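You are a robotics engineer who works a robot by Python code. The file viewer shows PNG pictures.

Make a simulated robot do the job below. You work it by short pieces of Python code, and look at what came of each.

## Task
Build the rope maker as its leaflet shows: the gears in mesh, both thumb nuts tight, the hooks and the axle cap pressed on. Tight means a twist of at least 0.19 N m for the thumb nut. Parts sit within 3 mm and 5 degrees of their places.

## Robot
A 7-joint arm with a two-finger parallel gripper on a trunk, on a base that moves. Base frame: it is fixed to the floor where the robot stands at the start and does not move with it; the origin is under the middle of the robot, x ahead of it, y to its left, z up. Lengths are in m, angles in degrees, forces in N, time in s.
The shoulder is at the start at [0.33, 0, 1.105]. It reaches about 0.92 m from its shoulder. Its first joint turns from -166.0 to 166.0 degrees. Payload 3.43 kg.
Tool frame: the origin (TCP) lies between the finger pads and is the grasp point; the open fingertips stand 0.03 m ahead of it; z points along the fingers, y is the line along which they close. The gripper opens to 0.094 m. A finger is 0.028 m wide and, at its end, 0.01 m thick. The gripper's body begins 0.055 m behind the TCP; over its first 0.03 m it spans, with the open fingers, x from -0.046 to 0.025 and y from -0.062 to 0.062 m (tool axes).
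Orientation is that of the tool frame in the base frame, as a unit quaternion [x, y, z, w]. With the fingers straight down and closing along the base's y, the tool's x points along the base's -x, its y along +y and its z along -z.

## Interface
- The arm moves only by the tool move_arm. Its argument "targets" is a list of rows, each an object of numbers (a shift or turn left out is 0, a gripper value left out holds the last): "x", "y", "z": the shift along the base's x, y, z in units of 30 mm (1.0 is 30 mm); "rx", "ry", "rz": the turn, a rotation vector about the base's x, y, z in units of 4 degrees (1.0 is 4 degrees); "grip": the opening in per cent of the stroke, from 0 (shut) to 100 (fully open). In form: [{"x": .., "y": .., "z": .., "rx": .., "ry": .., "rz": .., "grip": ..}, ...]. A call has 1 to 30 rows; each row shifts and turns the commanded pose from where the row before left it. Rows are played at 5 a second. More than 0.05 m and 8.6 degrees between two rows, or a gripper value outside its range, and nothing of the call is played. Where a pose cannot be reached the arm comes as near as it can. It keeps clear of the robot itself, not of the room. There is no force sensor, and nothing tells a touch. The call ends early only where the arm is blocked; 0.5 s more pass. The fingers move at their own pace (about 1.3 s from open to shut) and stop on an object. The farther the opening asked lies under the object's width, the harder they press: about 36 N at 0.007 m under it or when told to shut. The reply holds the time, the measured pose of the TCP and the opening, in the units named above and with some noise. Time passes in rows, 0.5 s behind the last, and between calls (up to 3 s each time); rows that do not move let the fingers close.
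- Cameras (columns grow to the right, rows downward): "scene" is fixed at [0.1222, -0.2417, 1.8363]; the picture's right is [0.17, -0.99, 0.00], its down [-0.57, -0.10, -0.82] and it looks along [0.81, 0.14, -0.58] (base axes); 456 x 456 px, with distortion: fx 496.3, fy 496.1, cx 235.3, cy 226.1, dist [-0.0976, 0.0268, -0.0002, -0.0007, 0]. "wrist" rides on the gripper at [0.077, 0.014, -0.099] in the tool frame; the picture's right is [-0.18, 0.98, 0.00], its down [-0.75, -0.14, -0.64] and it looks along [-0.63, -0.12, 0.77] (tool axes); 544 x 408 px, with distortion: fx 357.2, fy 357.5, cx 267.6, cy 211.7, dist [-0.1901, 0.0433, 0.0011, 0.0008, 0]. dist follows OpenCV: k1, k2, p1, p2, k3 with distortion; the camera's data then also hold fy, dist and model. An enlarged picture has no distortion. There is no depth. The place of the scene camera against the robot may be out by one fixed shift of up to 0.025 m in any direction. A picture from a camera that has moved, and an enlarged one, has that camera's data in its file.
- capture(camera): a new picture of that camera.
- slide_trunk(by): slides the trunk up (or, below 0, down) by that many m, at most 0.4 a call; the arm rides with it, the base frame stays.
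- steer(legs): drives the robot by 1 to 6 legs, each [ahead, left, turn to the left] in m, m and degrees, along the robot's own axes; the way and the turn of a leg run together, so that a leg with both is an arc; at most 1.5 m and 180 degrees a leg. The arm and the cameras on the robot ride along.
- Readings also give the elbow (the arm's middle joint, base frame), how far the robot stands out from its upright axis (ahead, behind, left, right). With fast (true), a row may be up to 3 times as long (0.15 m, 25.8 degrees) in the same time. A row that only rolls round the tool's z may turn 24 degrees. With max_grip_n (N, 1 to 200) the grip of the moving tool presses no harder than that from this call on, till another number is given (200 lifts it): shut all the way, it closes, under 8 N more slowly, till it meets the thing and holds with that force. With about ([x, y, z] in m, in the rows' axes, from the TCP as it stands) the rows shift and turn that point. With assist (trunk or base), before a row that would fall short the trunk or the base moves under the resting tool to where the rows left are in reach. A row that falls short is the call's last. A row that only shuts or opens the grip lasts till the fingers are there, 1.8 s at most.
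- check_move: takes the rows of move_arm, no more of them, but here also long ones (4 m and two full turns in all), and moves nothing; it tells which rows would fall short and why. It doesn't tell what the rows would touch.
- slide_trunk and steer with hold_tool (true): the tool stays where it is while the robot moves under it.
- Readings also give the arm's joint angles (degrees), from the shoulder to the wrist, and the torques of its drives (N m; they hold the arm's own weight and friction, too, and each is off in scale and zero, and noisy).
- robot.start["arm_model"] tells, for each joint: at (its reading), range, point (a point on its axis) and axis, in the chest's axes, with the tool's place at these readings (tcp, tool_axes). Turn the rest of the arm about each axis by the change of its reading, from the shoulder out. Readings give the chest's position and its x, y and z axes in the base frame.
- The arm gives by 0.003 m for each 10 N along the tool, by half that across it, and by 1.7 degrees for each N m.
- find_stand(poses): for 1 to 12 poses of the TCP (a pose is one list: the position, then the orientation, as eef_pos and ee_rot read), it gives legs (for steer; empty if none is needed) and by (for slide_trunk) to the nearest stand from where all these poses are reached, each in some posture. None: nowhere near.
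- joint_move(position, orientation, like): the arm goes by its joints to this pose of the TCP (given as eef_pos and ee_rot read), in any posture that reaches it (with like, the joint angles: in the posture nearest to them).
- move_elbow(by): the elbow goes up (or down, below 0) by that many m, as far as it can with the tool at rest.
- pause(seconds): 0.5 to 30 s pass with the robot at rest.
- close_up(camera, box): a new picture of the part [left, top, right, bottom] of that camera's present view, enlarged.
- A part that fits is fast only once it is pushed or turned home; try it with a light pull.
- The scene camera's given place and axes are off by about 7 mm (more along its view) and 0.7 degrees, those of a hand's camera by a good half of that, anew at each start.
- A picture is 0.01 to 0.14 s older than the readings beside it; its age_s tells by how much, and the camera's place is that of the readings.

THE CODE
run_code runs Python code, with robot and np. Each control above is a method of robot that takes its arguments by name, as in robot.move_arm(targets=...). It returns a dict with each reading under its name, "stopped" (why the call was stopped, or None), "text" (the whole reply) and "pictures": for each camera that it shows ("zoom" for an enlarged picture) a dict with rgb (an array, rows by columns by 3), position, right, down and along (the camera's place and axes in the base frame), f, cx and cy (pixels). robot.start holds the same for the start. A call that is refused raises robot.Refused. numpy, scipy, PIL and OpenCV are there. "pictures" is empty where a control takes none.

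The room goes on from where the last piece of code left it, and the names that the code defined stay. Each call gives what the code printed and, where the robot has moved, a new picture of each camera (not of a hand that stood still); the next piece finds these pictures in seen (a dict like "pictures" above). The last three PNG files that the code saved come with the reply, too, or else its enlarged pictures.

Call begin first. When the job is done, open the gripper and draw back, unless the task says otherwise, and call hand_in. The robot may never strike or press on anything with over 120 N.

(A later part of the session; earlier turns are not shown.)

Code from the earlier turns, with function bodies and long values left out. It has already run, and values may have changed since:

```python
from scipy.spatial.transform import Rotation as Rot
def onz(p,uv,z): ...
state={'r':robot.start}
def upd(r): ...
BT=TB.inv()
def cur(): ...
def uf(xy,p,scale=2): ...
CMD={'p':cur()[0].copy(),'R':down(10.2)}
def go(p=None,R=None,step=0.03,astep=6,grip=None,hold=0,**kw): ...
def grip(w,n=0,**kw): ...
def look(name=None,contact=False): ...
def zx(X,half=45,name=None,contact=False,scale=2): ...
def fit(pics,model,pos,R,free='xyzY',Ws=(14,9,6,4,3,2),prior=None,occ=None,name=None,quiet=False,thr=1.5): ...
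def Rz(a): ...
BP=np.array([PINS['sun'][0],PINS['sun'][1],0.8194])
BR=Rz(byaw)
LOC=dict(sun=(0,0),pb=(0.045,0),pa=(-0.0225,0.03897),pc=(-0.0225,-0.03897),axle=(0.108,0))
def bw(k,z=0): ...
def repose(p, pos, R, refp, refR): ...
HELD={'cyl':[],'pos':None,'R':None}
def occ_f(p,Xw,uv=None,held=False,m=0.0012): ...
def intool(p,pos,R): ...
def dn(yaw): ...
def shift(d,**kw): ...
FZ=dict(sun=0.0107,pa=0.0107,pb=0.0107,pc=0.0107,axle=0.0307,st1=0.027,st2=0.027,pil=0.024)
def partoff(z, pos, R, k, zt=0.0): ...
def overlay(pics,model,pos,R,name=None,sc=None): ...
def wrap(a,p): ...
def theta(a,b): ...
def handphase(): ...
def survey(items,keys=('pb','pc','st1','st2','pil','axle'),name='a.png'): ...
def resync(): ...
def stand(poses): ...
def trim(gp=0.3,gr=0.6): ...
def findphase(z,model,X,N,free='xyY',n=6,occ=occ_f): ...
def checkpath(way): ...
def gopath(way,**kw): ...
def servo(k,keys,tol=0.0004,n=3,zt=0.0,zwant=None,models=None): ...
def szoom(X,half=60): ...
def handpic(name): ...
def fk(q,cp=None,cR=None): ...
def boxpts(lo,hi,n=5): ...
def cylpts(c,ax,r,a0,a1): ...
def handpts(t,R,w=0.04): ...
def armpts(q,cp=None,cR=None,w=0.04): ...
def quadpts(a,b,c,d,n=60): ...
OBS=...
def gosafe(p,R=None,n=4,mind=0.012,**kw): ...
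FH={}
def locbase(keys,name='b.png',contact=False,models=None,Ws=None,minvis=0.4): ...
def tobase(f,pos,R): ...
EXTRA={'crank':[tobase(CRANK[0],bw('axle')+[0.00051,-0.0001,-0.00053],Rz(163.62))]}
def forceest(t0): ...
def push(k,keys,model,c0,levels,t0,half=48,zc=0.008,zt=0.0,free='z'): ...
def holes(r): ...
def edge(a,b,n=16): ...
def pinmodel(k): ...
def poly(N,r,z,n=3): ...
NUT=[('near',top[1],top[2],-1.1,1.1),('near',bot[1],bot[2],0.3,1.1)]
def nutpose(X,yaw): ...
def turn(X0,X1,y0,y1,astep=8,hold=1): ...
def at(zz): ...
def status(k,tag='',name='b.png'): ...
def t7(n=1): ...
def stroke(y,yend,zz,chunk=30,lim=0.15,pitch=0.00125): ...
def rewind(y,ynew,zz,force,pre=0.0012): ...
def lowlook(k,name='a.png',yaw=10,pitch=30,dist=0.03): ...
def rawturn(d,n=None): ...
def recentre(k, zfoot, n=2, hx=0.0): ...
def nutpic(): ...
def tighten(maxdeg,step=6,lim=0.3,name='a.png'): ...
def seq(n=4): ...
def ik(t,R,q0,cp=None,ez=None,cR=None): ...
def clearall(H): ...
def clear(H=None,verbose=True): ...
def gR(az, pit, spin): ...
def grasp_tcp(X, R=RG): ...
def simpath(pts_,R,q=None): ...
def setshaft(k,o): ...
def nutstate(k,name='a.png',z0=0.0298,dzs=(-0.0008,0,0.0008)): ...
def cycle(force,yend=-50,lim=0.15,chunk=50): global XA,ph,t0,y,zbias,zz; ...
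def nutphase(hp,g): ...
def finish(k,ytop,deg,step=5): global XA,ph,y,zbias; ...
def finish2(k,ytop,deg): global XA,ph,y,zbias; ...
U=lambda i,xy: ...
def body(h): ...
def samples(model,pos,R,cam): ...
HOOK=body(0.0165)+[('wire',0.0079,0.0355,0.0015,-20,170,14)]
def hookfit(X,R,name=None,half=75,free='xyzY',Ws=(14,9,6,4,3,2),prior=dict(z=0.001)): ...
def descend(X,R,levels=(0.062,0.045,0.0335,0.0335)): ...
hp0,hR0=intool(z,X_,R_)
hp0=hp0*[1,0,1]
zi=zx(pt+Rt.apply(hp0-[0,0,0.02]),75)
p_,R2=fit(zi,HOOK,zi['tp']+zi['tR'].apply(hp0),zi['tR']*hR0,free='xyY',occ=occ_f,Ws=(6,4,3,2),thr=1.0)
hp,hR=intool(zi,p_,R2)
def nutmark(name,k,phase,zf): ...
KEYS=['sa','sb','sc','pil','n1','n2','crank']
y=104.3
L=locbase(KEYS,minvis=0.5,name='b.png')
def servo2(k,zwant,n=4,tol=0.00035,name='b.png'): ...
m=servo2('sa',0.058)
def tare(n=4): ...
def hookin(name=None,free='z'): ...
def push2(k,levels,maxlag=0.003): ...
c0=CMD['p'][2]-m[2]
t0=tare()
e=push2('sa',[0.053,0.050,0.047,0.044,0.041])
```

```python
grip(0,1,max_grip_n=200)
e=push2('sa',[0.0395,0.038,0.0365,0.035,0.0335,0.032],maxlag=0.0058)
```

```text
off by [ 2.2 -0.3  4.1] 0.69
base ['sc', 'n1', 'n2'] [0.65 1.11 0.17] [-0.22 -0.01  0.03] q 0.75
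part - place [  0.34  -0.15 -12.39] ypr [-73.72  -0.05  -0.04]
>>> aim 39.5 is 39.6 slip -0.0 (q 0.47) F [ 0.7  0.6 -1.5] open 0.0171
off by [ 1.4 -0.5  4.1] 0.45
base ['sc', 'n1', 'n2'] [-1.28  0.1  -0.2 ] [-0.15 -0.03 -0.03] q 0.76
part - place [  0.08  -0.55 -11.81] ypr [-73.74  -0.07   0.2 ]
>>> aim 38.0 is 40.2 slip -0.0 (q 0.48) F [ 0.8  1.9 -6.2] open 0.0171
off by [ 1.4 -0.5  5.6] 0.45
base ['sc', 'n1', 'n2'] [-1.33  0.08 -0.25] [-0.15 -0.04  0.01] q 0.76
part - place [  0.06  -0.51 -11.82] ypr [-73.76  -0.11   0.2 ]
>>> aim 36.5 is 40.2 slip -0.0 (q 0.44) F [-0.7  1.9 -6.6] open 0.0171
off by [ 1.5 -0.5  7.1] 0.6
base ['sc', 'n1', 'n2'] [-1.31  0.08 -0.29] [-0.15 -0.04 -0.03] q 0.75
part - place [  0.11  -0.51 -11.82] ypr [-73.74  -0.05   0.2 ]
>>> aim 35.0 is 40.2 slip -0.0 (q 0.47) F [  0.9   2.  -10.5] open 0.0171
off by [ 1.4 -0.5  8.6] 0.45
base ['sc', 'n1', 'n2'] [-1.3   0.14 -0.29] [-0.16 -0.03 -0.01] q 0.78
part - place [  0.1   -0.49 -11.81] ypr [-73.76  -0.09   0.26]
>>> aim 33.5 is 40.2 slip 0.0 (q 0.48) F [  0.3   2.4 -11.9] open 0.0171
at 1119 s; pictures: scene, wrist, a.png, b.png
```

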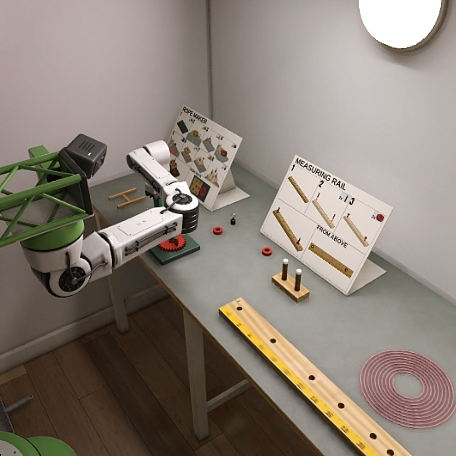

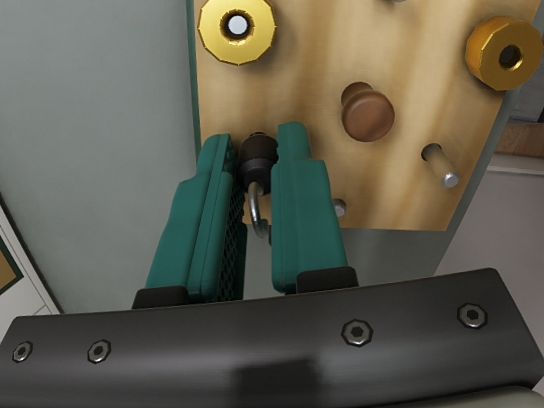

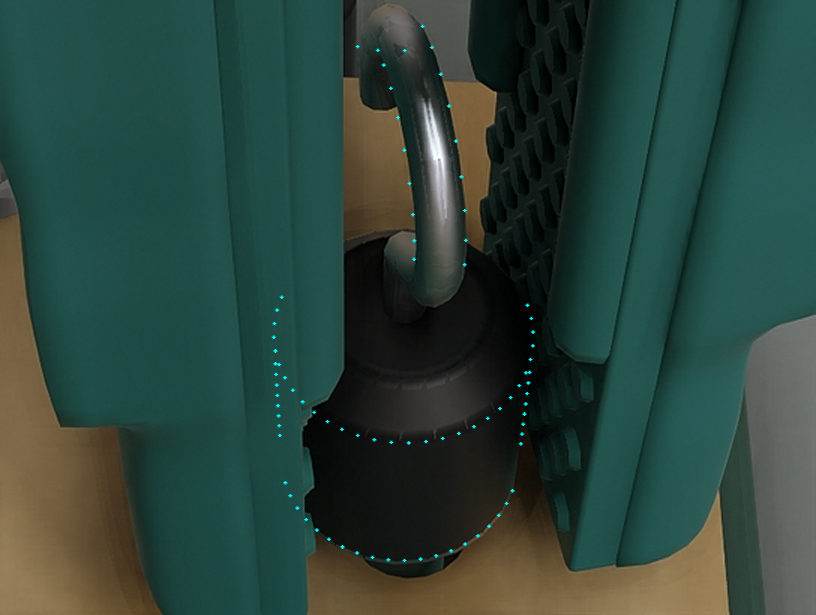

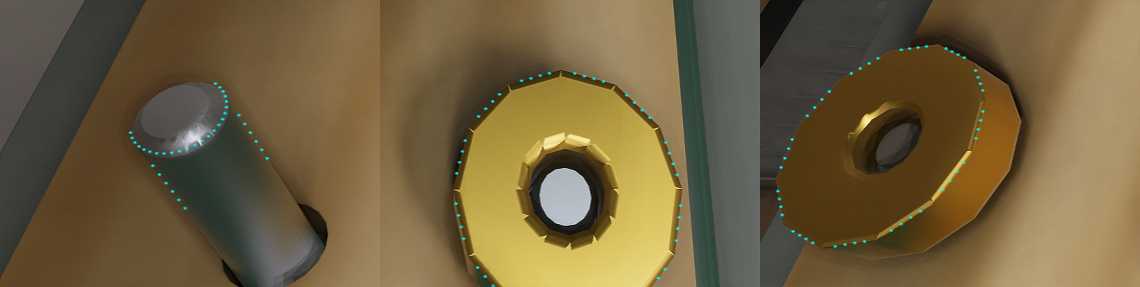

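```python
for zz in [0.032,0.0305,0.029]:
    e=push2('sa',[zz],maxlag=0.02)
    if e[2]<0.0392: break
```

```text
off by [ 1.4 -0.4 10.1] 0.33
base ['sc', 'n1', 'n2'] [-0.61  0.38 -1.48] [-0.15 -0.1   0.02] q 0.76
part - place [  0.15  -0.46 -11.7 ] ypr [-73.78   0.04   0.42]
>>> aim 32.0 is 40.3 slip 0.0 (q 0.40) F [  0.2   3.1 -16. ] open 0.0171
off by [ 1.4 -0.4 11.5] 0.33
base ['sc', 'n1', 'n2'] [-0.61  0.45 -1.42] [-0.15 -0.1   0.05] q 0.75
part - place [  0.18  -0.42 -11.77] ypr [-73.78   0.04   0.42]
>>> aim 30.5 is 40.2 slip 1.3 (q 0.27) F [  0.8   4.1 -17.7] open 0.0171
off by [ 1.6  0.6 13.2] 0.49
base ['sc', 'n1', 'n2'] [-1.28  0.57  0.18] [-0.1   0.03  0.04] q 0.55
part - place [  0.44  -0.61 -12.11] ypr [-73.94  -0.     0.15]
>>> aim 29.0 is 39.9 slip 0.8 (q 0.33) F [  2.4   2.7 -20.4] open 0.0171
at 1120 s; pictures: scene, wrist, a.png, b.png
```

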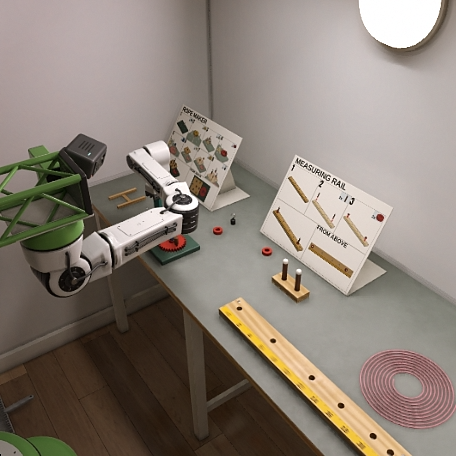

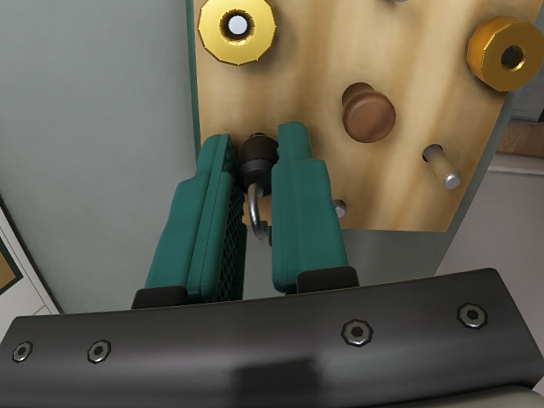

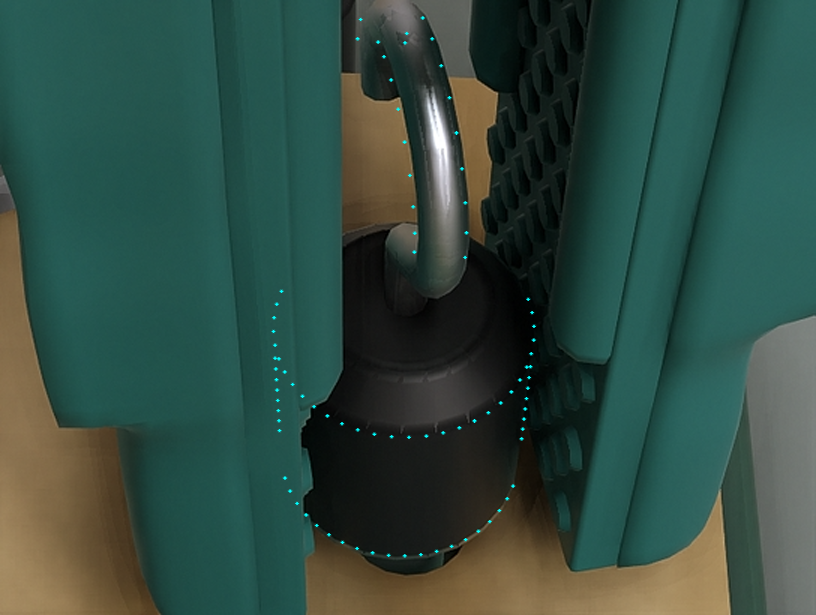

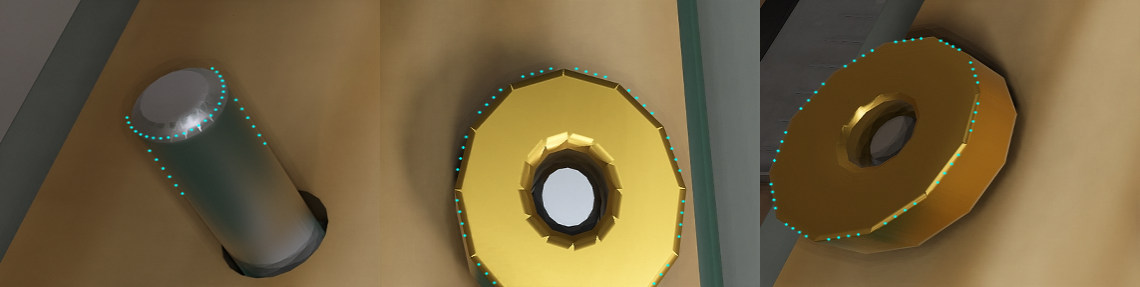

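```python
shift([0,0,0.0395+c0-CMD['p'][2]],step=0.003,hold=1)
a,b,q=hookin('a.png',free='xzY'); print(a*1000,q)
e=push2('sa',[0.0395,0.042,0.044],maxlag=0.02)
```

```text
[ 0.6004  0.1064 32.5705] 0.4659090909090909
base ['sc', 'n1', 'n2'] [0.38 0.87 0.33] [-0.19 -0.01 -0.  ] q 0.77
part - place [  0.25  -0.15 -12.18] ypr [-73.73   0.04   0.14]
>>> aim 39.5 is 39.8 slip 2.3 (q 0.27) F [ 0.2 -0.4 -0.7] open 0.0171
base ['sc', 'n1', 'n2'] [0.94 0.93 1.15] [-0.25 -0.07  0.01] q 0.77
part - place [  0.17  -0.73 -10.89] ypr [-73.72  -0.02   0.22]
>>> aim 42.0 is 41.1 slip 2.3 (q 0.30) F [-0.2 -0.6  1.2] open 0.0171
base ['sc', 'n1', 'n2'] [0.93 0.91 1.12] [-0.26 -0.04  0.04] q 0.74
part - place [  0.07  -0.65 -10.85] ypr [-73.73  -0.11   0.11]
>>> aim 44.0 is 41.1 slip 2.3 (q 0.30) F [0.7 0.8 6. ] open 0.0171
at 1124 s; pictures: scene, wrist, a.png, b.png
```

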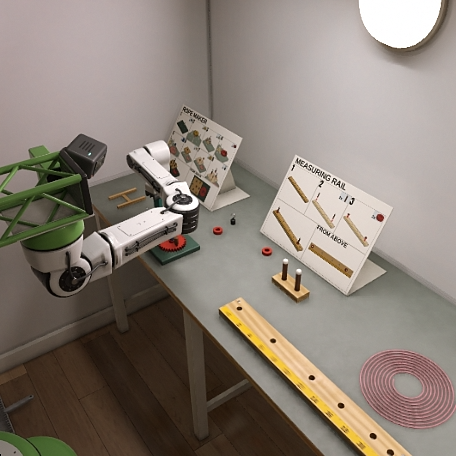

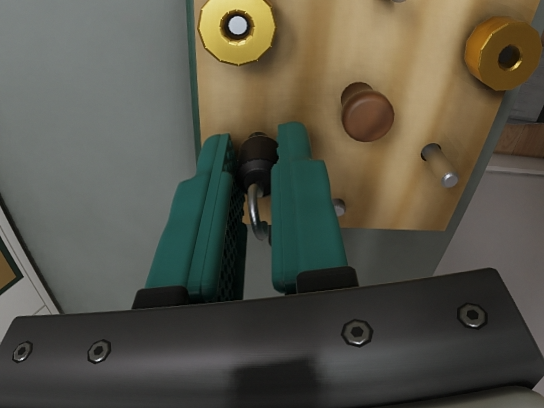

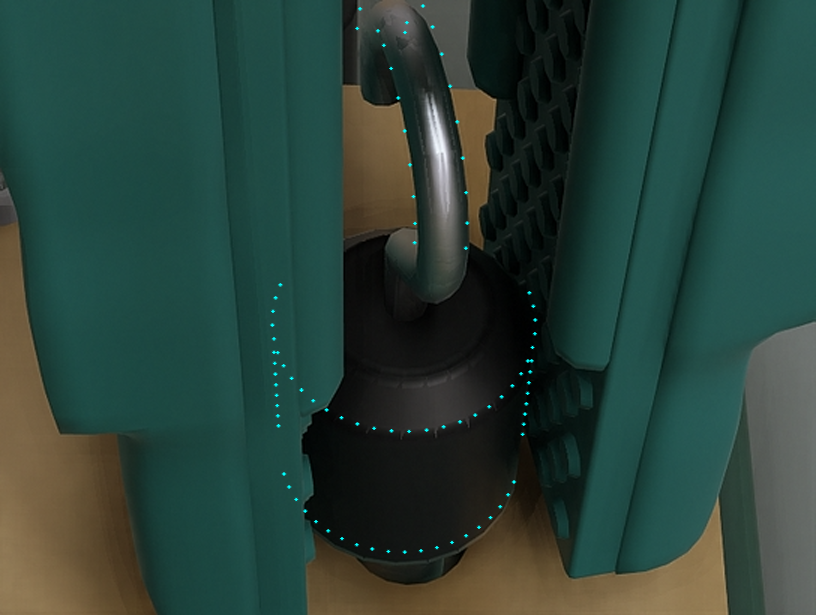

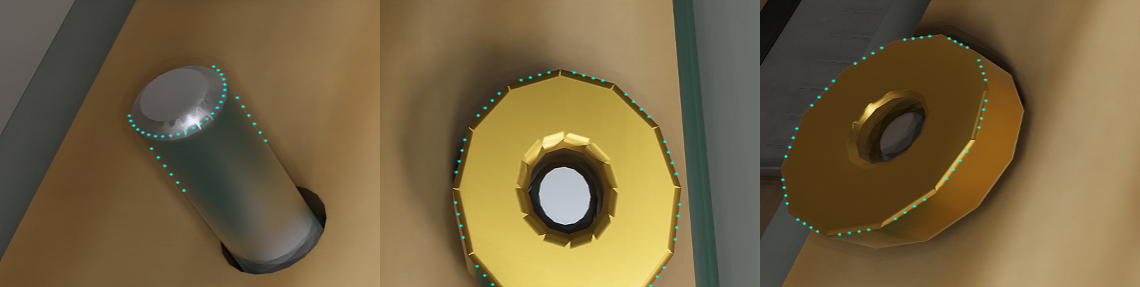

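```python
def letgo(k,zpress=0.033,zrest=0.039):
    shift([0,0,zpress+c0-CMD['p'][2]],step=0.002,hold=2); print('F',forceest(t0).round(1))
    shift([0,0,zrest+c0-CMD['p'][2]],step=0.003,hold=1); print('F',forceest(t0).round(1))
    grip(0.028,2); HELD['pos']=None
def hookstate(k,az=-74,name='a.png',z0=0.0395):
    L=locbase(KEYS,minvis=0.4,name=None); z=repose(zx(bw(k,z0+0.02),75),L[1],L[2],BP,BR)
    p_,R_=fit(z,HOOK,bw(k,z0),Rz(az),free='zY',Ws=(14,9,6,4,3,2),occ=occ_f,thr=1.0,name=name,quiet=True)
    print('hook',k,'foot %.2f az %.1f q %.2f'%((p_[2]-BP[2])*1000,R_.as_euler('ZYX',degrees=True)[0],fit.q)); return p_,R_
letgo('sa'); hookstate('sa',name='b.png')
shift([0,0,0.03],step=0.008,hold=2); hookstate('sa')
shift([0,0,0.04],step=0.012,hold=1)
```

```text
off by [2.4 0.7 8.4] 0.45
F [  1.3   3.7 -11.8]
F [-1.1 -0.3 -2.2]
base ['sa', 'sc', 'n1', 'n2'] [-1.04 -0.01 -1.51] [-0.15  0.02  0.  ] q 0.57
hook sa foot 39.09 az -73.0 q 0.81
base ['sa', 'sc', 'n1', 'n2'] [-1.16  0.14 -1.43] [-0.24  0.08  0.  ] q 0.55
hook sa foot 39.20 az -73.2 q 0.84
at 1131 s; pictures: scene, wrist, b.png, a.png
```

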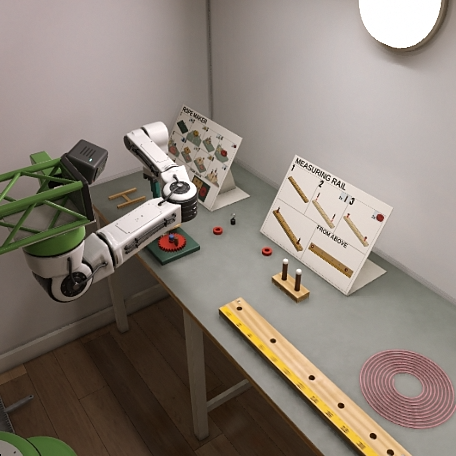

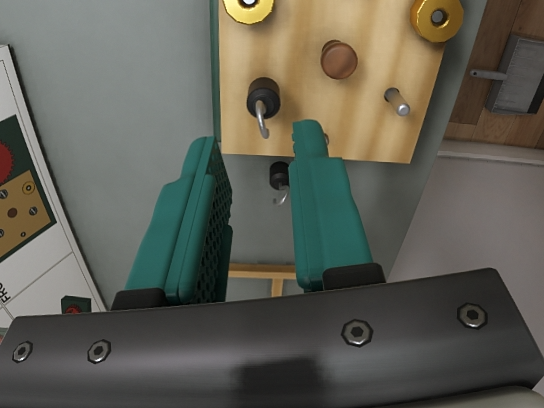

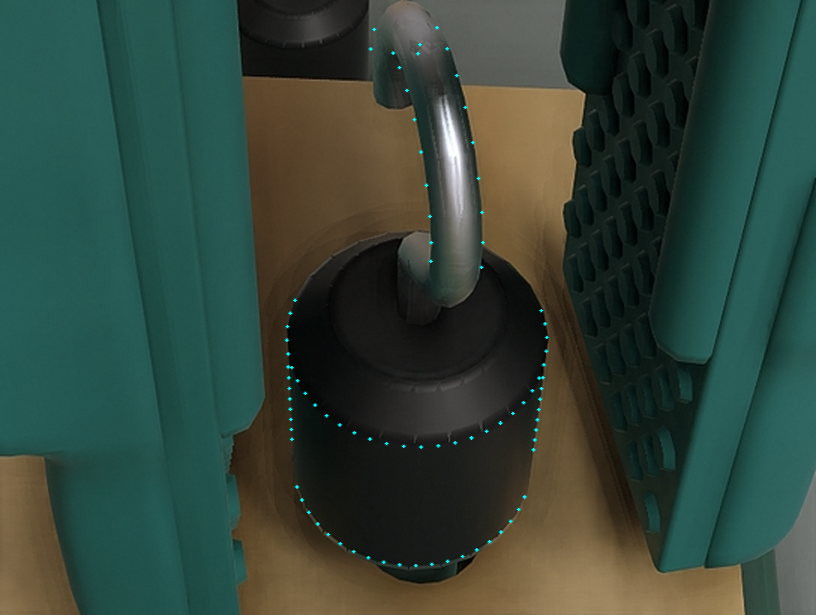

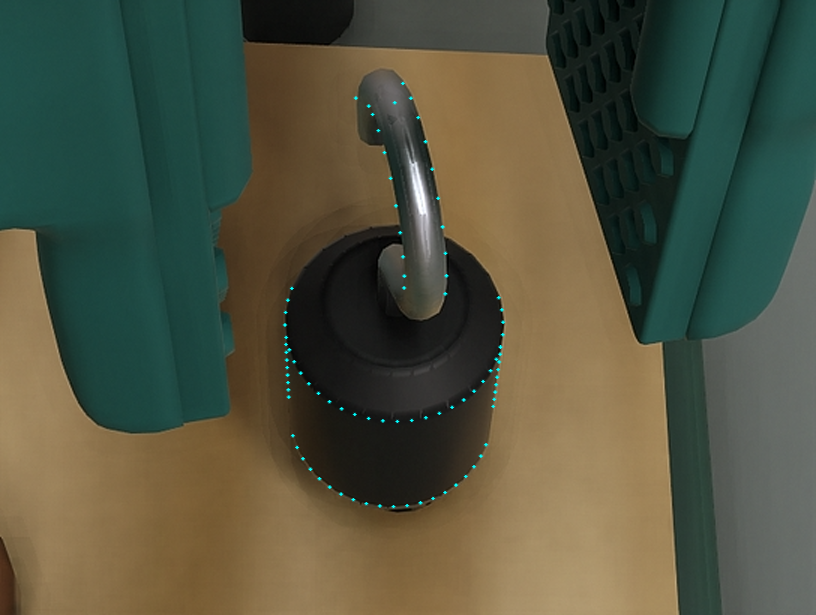

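```python
def hookmark(name,k,zf):
    c=np.array(LOC[k]); EXTRA[name]=[('circ',0.00895,zf+0.0165,-110,110,dict(n=24,c=c)),('circ',0.00895,zf+0.0003,-75,75,dict(n=20,c=c)),('cyl',0.00895,zf+0.001,zf+0.0165,dict(n=6,c=c))]
    LOC[name]=c; FZ[name]=0.05; FH[name]=55
hookmark('ha','sa',0.0392); KEYS=['ha','sb','sc','pil','n1','n2','crank']
go([0.86,1.30,0.96],dn(80)); go([0.835,1.372,0.95],dn(10),hold=3); clear()
p=look('b.png'); z=zx([0.84,1.37,0.82],70,name='a.png')
```

```text
[(208, 'body', 'table'), (233, 'camera', 'table'), (234, 'fingers', 'rope'), (237, 'upper', 'table')]
at 1135 s; pictures: scene, wrist, b.png, a.png
```

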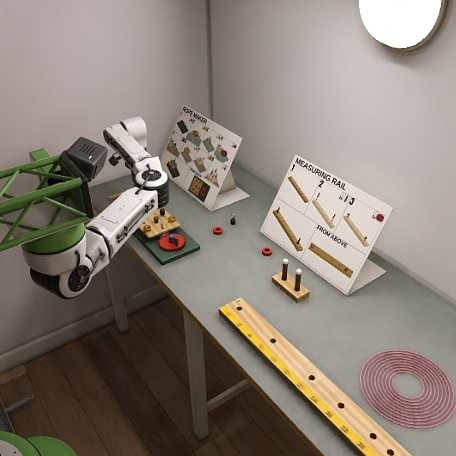

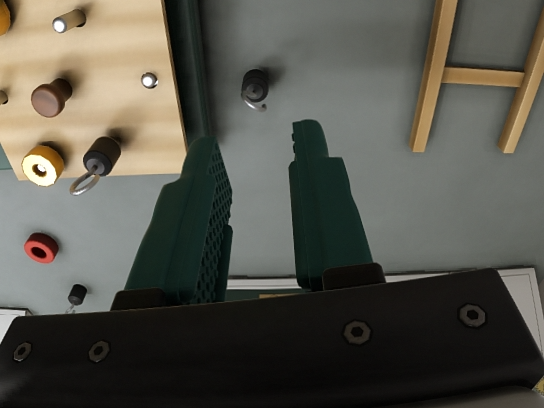

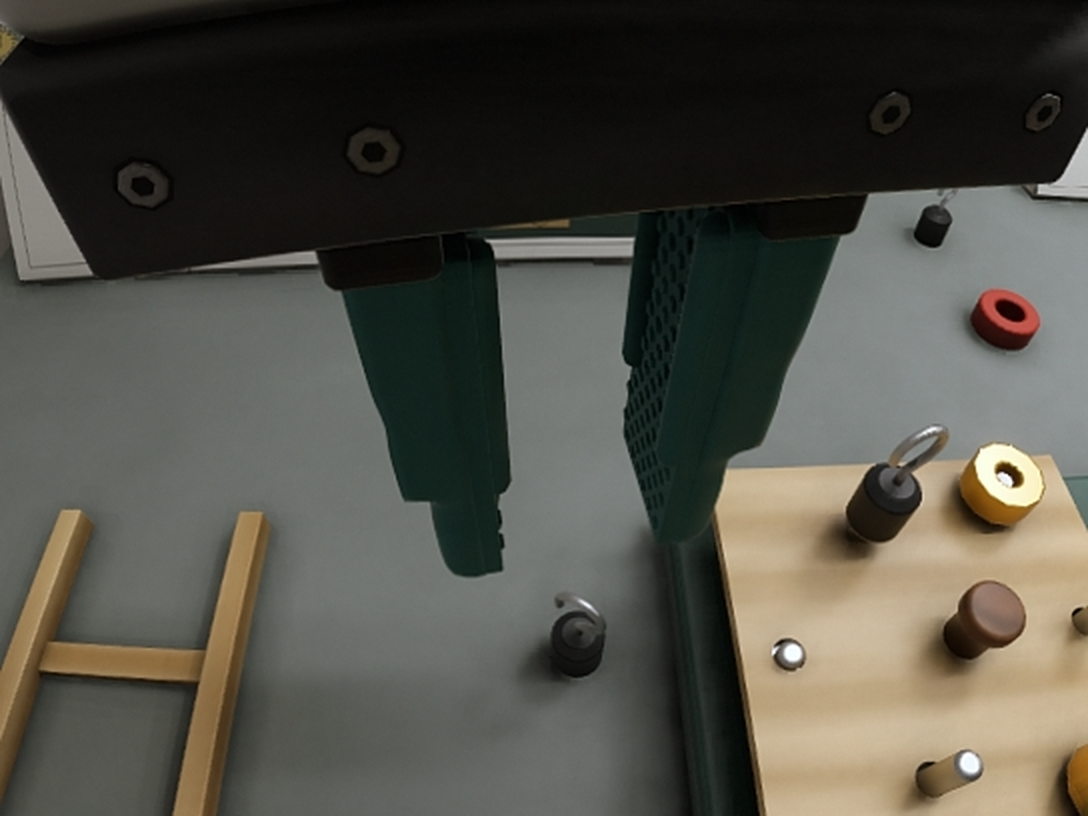

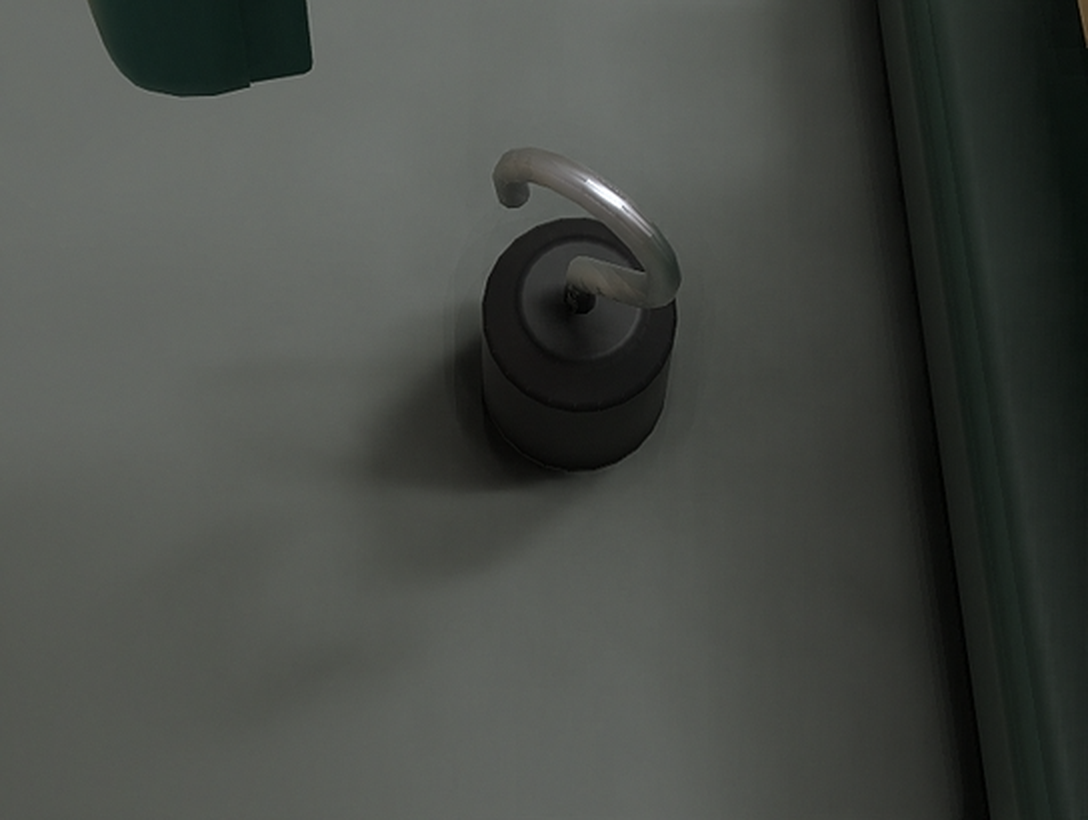

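```python
X0=onz(z,uf((580,302),z),0.7988+0.02); X0[2]=0.7988
best=None
for a in (-135,-120,-105):
    p_,R_=fit(z,HOOK,X0,Rz(a),free='xyY',Ws=(20,14,9,6,4,3,2),thr=1.0,quiet=True)
    if best is None or fit.q>best[0]: best=(fit.q,p_,R_)
_,XC,RC=best; azC=RC.as_euler('ZYX',degrees=True)[0]; print(best[0],XC,azC); overlay(z,HOOK,XC,RC,'a.png')
print('edge',onz(z,uf((940,420),z),0.815)-XC)
from scipy.spatial import cKDTree
def boxpts(a,b,d=0.002):
    g=[np.linspace(a[i],b[i],int((b[i]-a[i])/d)+2) for i in range(3)]; P=np.stack(np.meshgrid(*g,indexing='ij'),-1).reshape(-1,3)
    return P[np.any((P==a)|(P==b),1)]
def cyl2(c,r,z0,z1):
    return np.array([[c[0]+rr*np.cos(a),c[1]+rr*np.sin(a),zz] for rr in (r,r/2) for a in np.linspace(0,2*np.pi,24,endpoint=False) for zz in np.linspace(z0,z1,int((z1-z0)/0.002)+2)])
def buildobs(hooks):
    P=[boxpts(np.array([-0.082,-0.076,-0.02]),np.array([0.172,0.076,0.0])),boxpts(np.array([-0.069,-0.065,0.024]),np.array([0.061,0.065,0.0305])),cyl2((0,0),0.0095,0.03,0.052),cyl2(LOC['st1'],0.013,0.03,0.045),cyl2(LOC['st2'],0.013,0.03,0.045),cyl2((0.139,0),0.009,0.01,0.053),cyl2((0.108,0),0.009,0.01,0.04)]
    for k in ('sa','sb','sc'): P.append(cyl2(LOC[k],0.0095,0.039,0.085) if k in hooks else cyl2(LOC[k],0.004,0.03,0.054))
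    OBS['build']=cKDTree(BP+BR.apply(np.vstack(P)))
buildobs(['sa'])
def clearat(T,R,w):
    cp=BT.apply(state['r']['chest position']); q,err=ik(np.array(T),R,np.array(state['r']['joint angles']),cp); print(q.round(0),round(err,1),end=' '); return clear(armpts(q,cp,w=w))
for yw in (10,25,40,55,65,90): print(yw,end=' '); clearat(XC+[0,0,0.0335],dn(yw),0.026)
```

```text
0.8555555555555555 [0.8481 1.3663 0.7988] -126.88833035383041
edge [-0.01   -0.0321  0.0162]
10 [-23.  83. -90.  64.  83. -88.  77.] 0.0 [(2, 'fingers', 'build'), (24, 'body', 'build'), (55, 'flange', 'build'), (68, 'camera', 'build')]
25 [-23.  83. -90.  64.  84. -87.  62.] 0.0 [(3, 'fingers', 'build'), (21, 'body', 'build'), (55, 'flange', 'build'), (62, 'camera', 'build')]
40 [-23.  84. -91.  65.  84. -87.  48.] 0.0 [(3, 'fingers', 'build'), (19, 'body', 'build'), (43, 'camera', 'build'), (55, 'flange', 'build')]
55 [-23.  84. -91.  65.  84. -87.  33.] 0.0 [(1, 'fingers', 'build'), (30, 'body', 'build'), (39, 'camera', 'build'), (55, 'flange', 'build')]
65 [-22.  84. -91.  65.  85. -87.  23.] 0.0 [(4, 'fingers', 'build'), (38, 'body', 'build'), (42, 'camera', 'build'), (55, 'flange', 'build')]
90 [-22.  84. -92.  65.  85. -86.  -2.] 0.0 [(14, 'camera', 'build'), (16, 'fingers', 'build'), (42, 'body', 'build'), (54, 'flange', 'build')]
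at 1135 s; pictures: a.png
```

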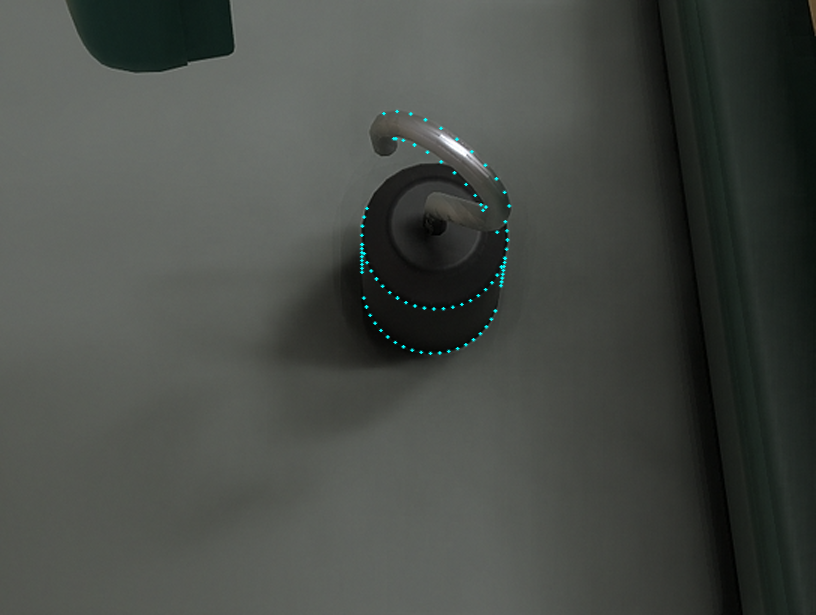

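```python
y=66
go([XC[0],XC[1],0.94],dn(y),grip=28); go([XC[0],XC[1],0.89],dn(y),step=0.012,hold=2); clear()
res=descend(XC,RC,levels=(0.07,0.055,0.044,0.034,0.034)); clear()
def takehook(res,away):
    global hp,hR
    z,X_,R_=res; hp0,hR0=intool(z,X_,R_); hp0=hp0*[1,0,1]
    grip(0,3,max_grip_n=30); print('opening',state['r']['opening'])
    shift(np.r_[np.array(away)*0.001,0.03],step=0.008); shift(np.r_[np.array(away)*0.002,0.06],step=0.012,hold=2)
    HELD.update(pos=hp0,R=hR0); hp,hR,q=hookin('b.png',free='xyY'); HELD.update(pos=hp,R=hR)
    rel_=(Rot.from_quat([0,1,0,0])*hR).as_euler('ZYX',degrees=True); print('in hand',(hp*1000).round(2),rel_.round(2),q); return rel_[0]
if res is not None: relC=takehook(res,(0,1))
```

```text
off by [ 1.7 -0.6  3.8] 0.43
[(26, 'fingers', 'build'), (60, 'body', 'build'), (79, 'camera', 'build'), (104, 'flange', 'build')]
fit [ 846.76 1366.44  797.38] ypr [-125.43    0.      0.  ] inl 82/84 rms 0.36
part - tcp [ -1.77  -0.1  -93.07]
fit [ 847.38 1365.25  799.87] ypr [-125.78    0.      0.  ] inl 84/86 rms 0.41
part - tcp [ -0.05   0.01 -69.87]
fit [ 846.71 1366.45  798.4 ] ypr [-125.69    0.      0.  ] inl 77/86 rms 0.39
part - tcp [ -0.28   0.25 -54.3 ]
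fit [ 846.74 1365.98  798.96] ypr [-125.62    0.      0.  ] inl 81/86 rms 0.41
part - tcp [  0.07  -0.51 -43.96]
fit [ 847.04 1365.77  801.  ] ypr [-125.82    0.      0.  ] inl 78/86 rms 0.47
part - tcp [  0.07  -0.16 -34.38]
fit [ 847.02 1365.75  801.05] ypr [-125.73    0.      0.  ] inl 77/86 rms 0.45
part - tcp [  0.06  -0.18 -34.33]
[(4, 'fingers', 'build'), (40, 'body', 'build'), (44, 'camera', 'build'), (55, 'flange', 'build')]
opening 0.0168
in hand [ 0.64  0.34 34.33] [168.22  -0.27  -0.09] 0.4186046511627907
at 1148 s; pictures: scene, wrist, a.png, b.png
```

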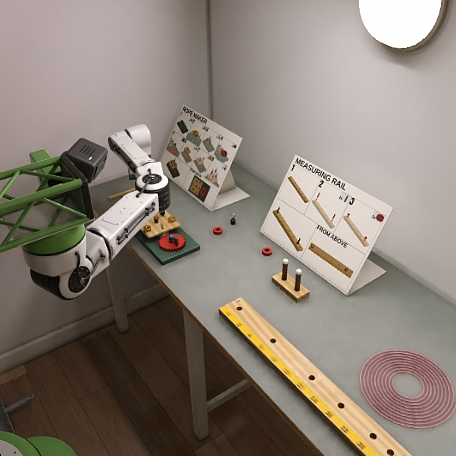

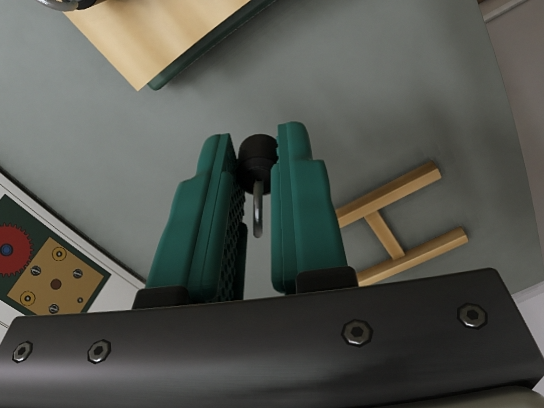

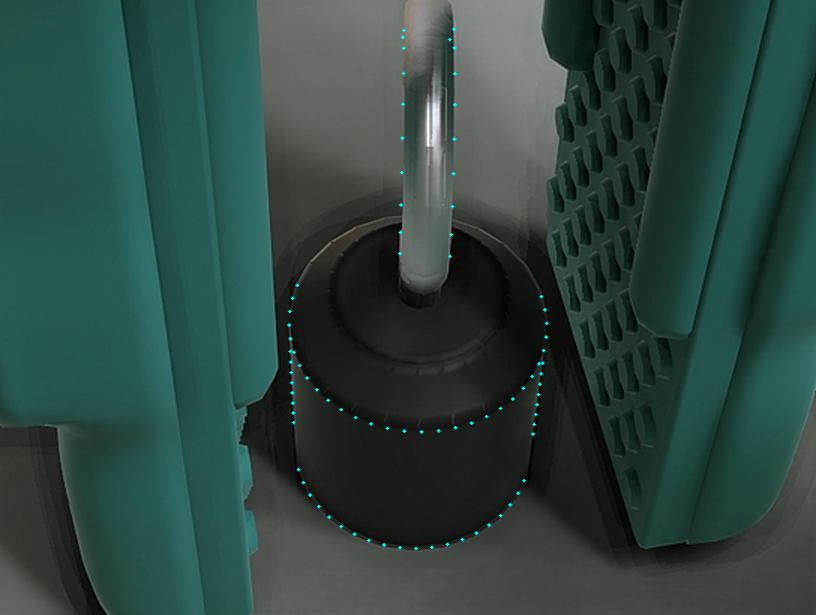

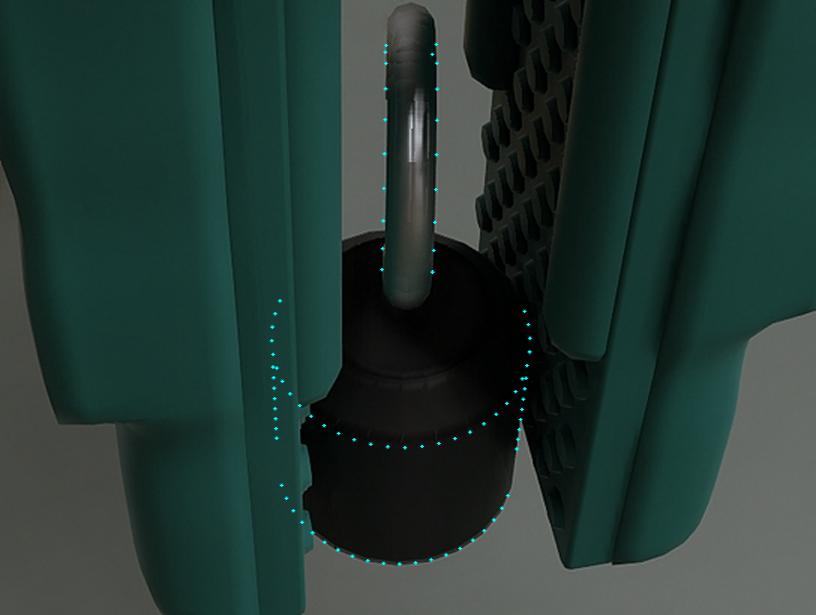

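```python
def hover(k,rel_):
    global y
    y=(-74-rel_)%360; print('yaw',y)
    p=CMD['p'].copy(); p[2]=BP[2]+0.10+HELD['pos'][2]; go(p,step=0.015)
    if not gopath([(nutpose(bw(k,0.10),y),dn(y))],step=0.02): return None
    go(nutpose(bw(k,0.085),y),dn(y),step=0.01,hold=2); clear()
    L=locbase(KEYS,minvis=0.5,name='a.png'); e,ypr=partoff(*L,k,0.052)
    if np.hypot(*e[:2])>0.005: return None
    shift([-e[0],-e[1],0.073-0.052-e[2]],step=0.008,hold=2)
    L=locbase(KEYS,minvis=0.5,name='c.png'); e,ypr=partoff(*L,k,0.052)
    if np.hypot(*e[:2])>0.005: return None
    shift([-e[0],-e[1],0.059-0.052-e[2]],step=0.005,hold=2)
    m=servo2(k,0.058); clear(); return m
m=hover('sc',relC); print(m)
```

```text
yaw 117.78458185765615
3 every row is in reach
[(41, 'fingers', 'build'), (91, 'body', 'build'), (126, 'camera', 'build'), (147, 'flange', 'build')]
base ['ha', 'sc', 'pil', 'n2'] [-0.6  -0.12 -1.22] [-0.09 -0.06  0.09] q 0.69
part - place [ 0.77  0.31 35.27] ypr [-73.85   0.1   -0.3 ]
base ['ha', 'sc', 'pil', 'n2'] [ 0.54 -0.18  0.09] [-0.04 -0.04  0.04] q 0.64
part - place [ 0.44 -0.36 21.04] ypr [-73.99   0.09  -0.19]
base ['ha', 'pil', 'n2'] [ 1.43  0.24 -0.73] [-0.27  0.04 -0.02] q 0.84
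part - place [-0.11 -0.83  6.7 ] ypr [-73.74  -0.01  -0.12]
base ['ha', 'pil', 'n2'] [-0.63  0.18 -0.86] [-0.24  0.11  0.04] q 0.80
part - place [-0.27  0.79  5.25] ypr [-73.71  -0.04  -0.24]
base ['ha', 'pil', 'n2'] [-1.38 -0.22 -0.83] [-0.21  0.1  -0.06] q 0.82
part - place [-0.05  0.91  6.88] ypr [-73.71  -0.1   -0.2 ]
base ['ha', 'pil', 'n2'] [ 0.62 -1.05  0.91] [-0.24  0.1  -0.01] q 0.83
part - place [-0.42  0.11  5.48] ypr [-73.75  -0.03  -0.21]
[(20, 'fingers', 'build'), (64, 'body', 'build'), (101, 'camera', 'build'), (119, 'flange', 'build')]
[0.    0.    0.059]
at 1156 s; pictures: scene, wrist, a.png, c.png, b.png
```

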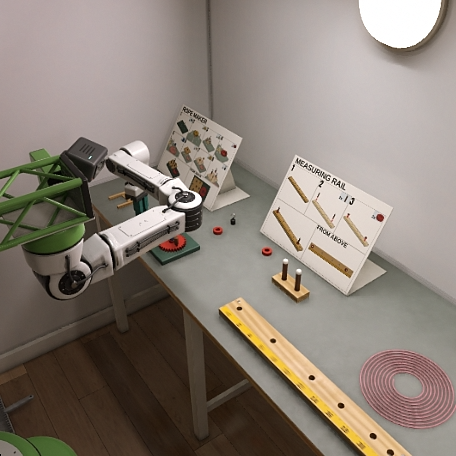

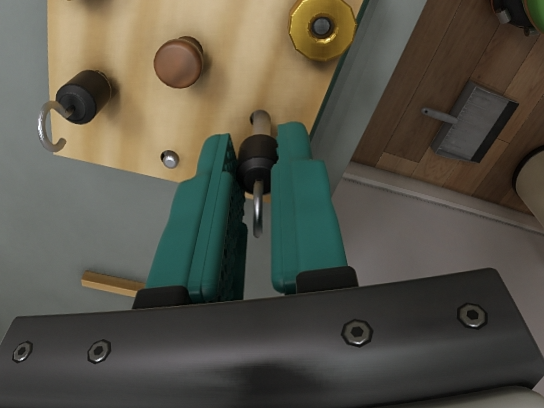

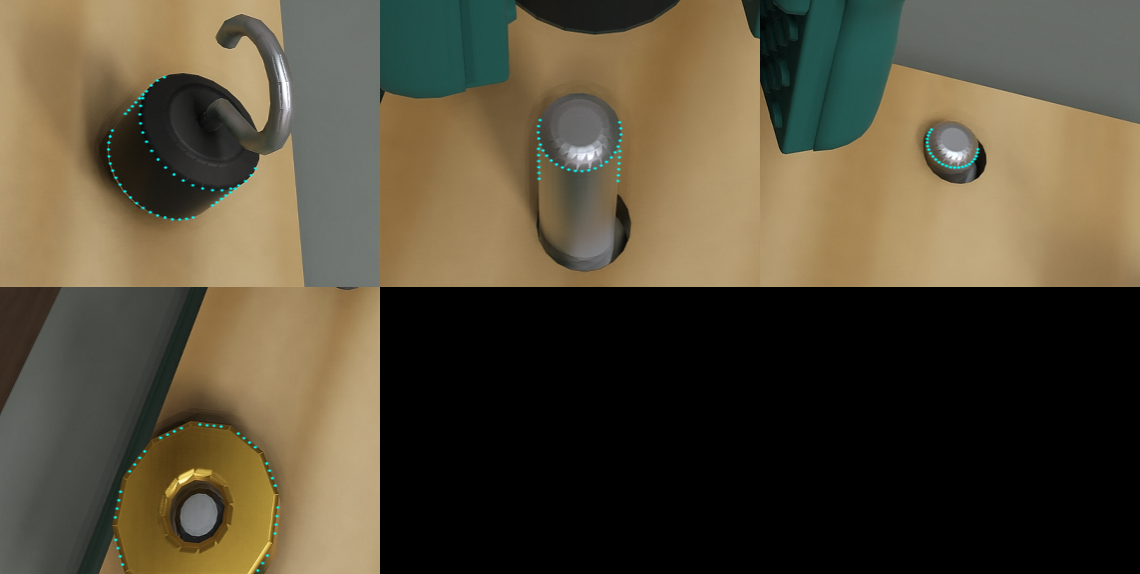

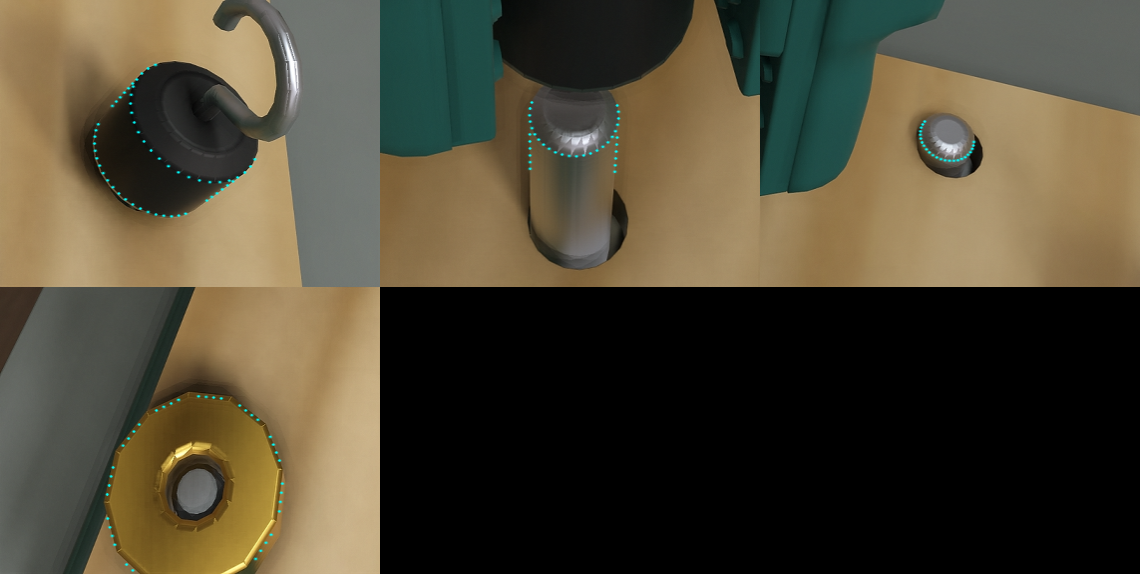

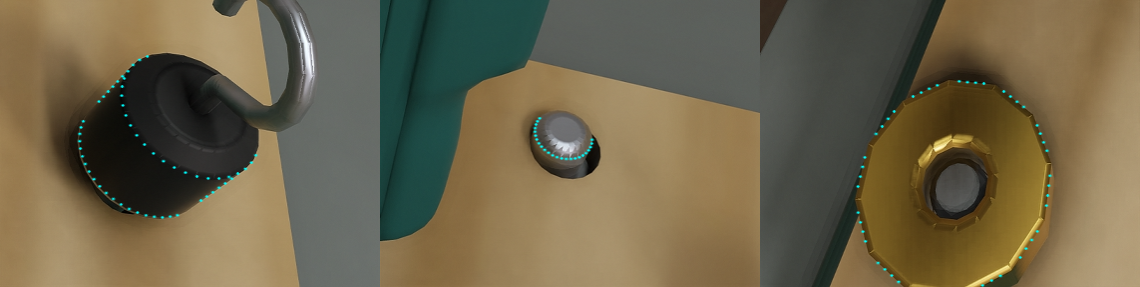

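```python
c0=CMD['p'][2]-m[2]; shift([0,0,0.056+c0-CMD['p'][2]],step=0.0015,hold=1); t0=tare()
e=push2('sc',[0.053,0.050,0.047,0.044,0.041])
```

```text
base ['ha', 'pil', 'n2'] [0.24 1.04 0.33] [-0.14  0.1   0.05] q 0.83
part - place [0.41 0.32 0.92] ypr [-73.73   0.02  -0.25]
>>> aim 53.0 is 52.9 slip 0.0 (q 0.41) F [ 0.4  1.  -0.5] open 0.0168
base ['ha', 'pil', 'n2'] [-0.66 -0.02  0.9 ] [-0.26  0.14 -0.02] q 0.77
part - place [ 0.34  0.76 -0.9 ] ypr [-73.73  -0.17  -0.26]
>>> aim 50.0 is 51.1 slip 0.2 (q 0.40) F [-0.4  0.6  0.1] open 0.0168
base ['ha', 'pil', 'n2'] [-0.58 -0.07  0.29] [-0.14  0.14  0.07] q 0.58
part - place [ 0.42  0.24 -4.73] ypr [-73.88  -0.1   -0.22]
>>> aim 47.0 is 47.3 slip 0.1 (q 0.40) F [-1.4 -0.7  0.8] open 0.0168
base ['ha', 'pil', 'n2'] [-0.3   0.19  0.18] [0.   0.06 0.12] q 0.53
part - place [-0.48  0.14 -7.24] ypr [-74.04  -0.    -0.39]
>>> aim 44.0 is 44.8 slip 0.0 (q 0.41) F [-0.4 -0.6 -0.2] open 0.0168
base ['ha', 'pil', 'n2'] [ 0.54 -0.48  1.  ] [-0.15  0.09  0.  ] q 0.76
part - place [  0.22   0.09 -10.59] ypr [-73.73  -0.06  -0.22]
>>> aim 41.0 is 41.4 slip 0.3 (q 0.42) F [-0.2  0.5  1. ] open 0.0168
at 1163 s; pictures: scene, wrist, a.png, b.png
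```

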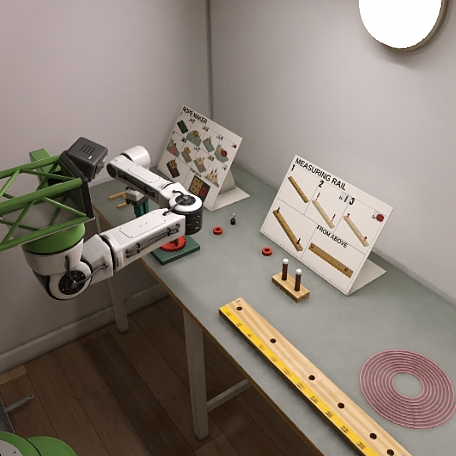

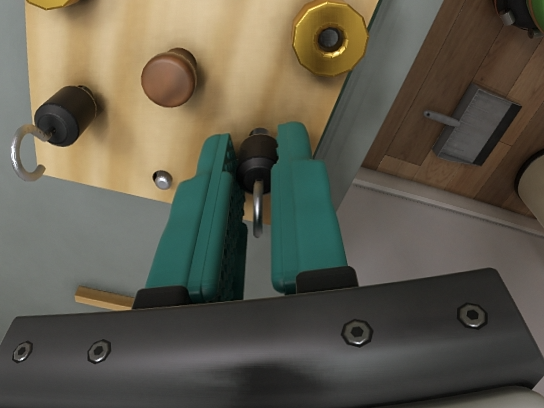

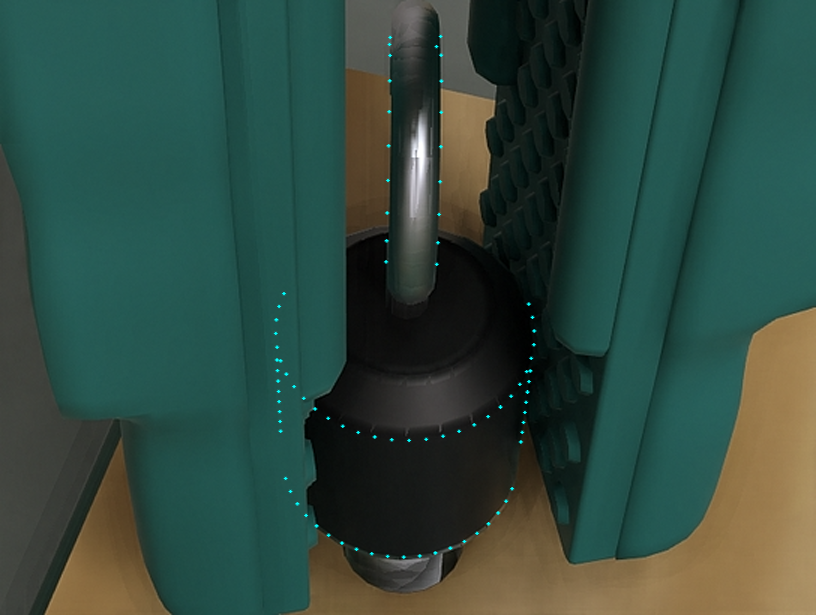

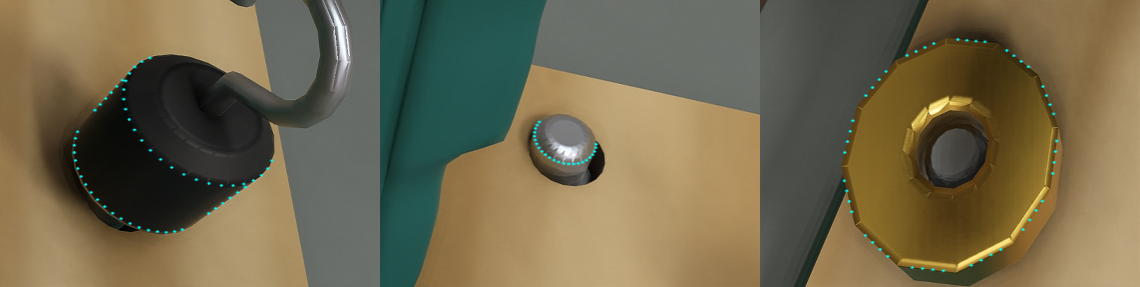

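```python
grip(0,1,max_grip_n=200)
e=push2('sc',[0.039,0.037,0.035,0.033,0.031,0.029],maxlag=0.02)
shift([0,0,0.0395+c0-CMD['p'][2]],step=0.003,hold=1)
e=push2('sc',[0.042,0.044],maxlag=0.02)
```

```text
base ['ha', 'pil', 'n2'] [-0.21  0.28  1.1 ] [-0.22  0.06 -0.07] q 0.73
part - place [  0.51   0.2  -12.81] ypr [-73.72  -0.11  -0.15]
>>> aim 39.0 is 39.2 slip 0.3 (q 0.38) F [ 1.2  0.5 -0.3] open 0.0168
base ['ha', 'pil', 'n2'] [-0.29  0.28  1.11] [-0.2   0.07 -0.02] q 0.77
part - place [  0.32  -0.12 -12.57] ypr [-73.72  -0.18  -0.24]
>>> aim 37.0 is 39.4 slip 0.4 (q 0.42) F [ 0.6  1.4 -5.9] open 0.0168
off by [1.6 0.2 4.8] 0.45
base ['ha', 'pil', 'n2'] [-0.24  0.38  1.04] [-0.19  0.1  -0.03] q 0.75
part - place [  0.23  -0.15 -12.67] ypr [-73.74  -0.22  -0.12]
>>> aim 35.0 is 39.3 slip 0.3 (q 0.42) F [ 1.1  1.  -9.4] open 0.0168
off by [1.6 0.2 6.7] 0.33
base ['ha', 'pil', 'n2'] [0.11 0.16 0.33] [-0.23  0.11 -0.05] q 0.77
part - place [  0.25  -0.13 -12.57] ypr [-73.73  -0.24  -0.07]
>>> aim 33.0 is 39.4 slip 0.4 (q 0.40) F [  2.5   3.5 -13.9] open 0.0168
off by [1.5 0.3 8.7] 0.33
base ['ha', 'pil', 'n2'] [0.13 0.16 0.35] [-0.24  0.1  -0.07] q 0.77
part - place [  0.26  -0.12 -12.69] ypr [-73.72  -0.23  -0.04]
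>>> aim 31.0 is 39.3 slip 0.3 (q 0.43) F [  2.    3.3 -17.4] open 0.0168
off by [ 1.7  0.3 10.7] 0.35
base ['ha', 'pil', 'n2'] [0.08 0.11 0.38] [-0.26  0.1  -0.06] q 0.76
part - place [  0.31  -0.08 -12.66] ypr [-73.69  -0.14  -0.07]
>>> aim 29.0 is 39.3 slip 0.4 (q 0.42) F [  2.1   2.4 -17.7] open 0.0168
base ['ha', 'pil', 'n2'] [0.24 0.15 0.31] [-0.18  0.02  0.  ] q 0.77
part - place [  0.03   0.08 -11.01] ypr [-73.74  -0.15  -0.12]
>>> aim 42.0 is 41.0 slip 0.3 (q 0.40) F [-0.1 -1.   4.2] open 0.0168
base ['ha', 'pil', 'n2'] [-0.15  0.88 -0.83] [-0.26  0.1   0.08] q 0.76
part - place [ 0.53  0.22 -6.68] ypr [-73.73   0.05  -0.23]
>>> aim 44.0 is 45.3 slip 0.1 (q 0.40) F [-0.4 -0.  -0.5] open 0.0168
at 1171 s; pictures: scene, wrist, a.png, b.png
```

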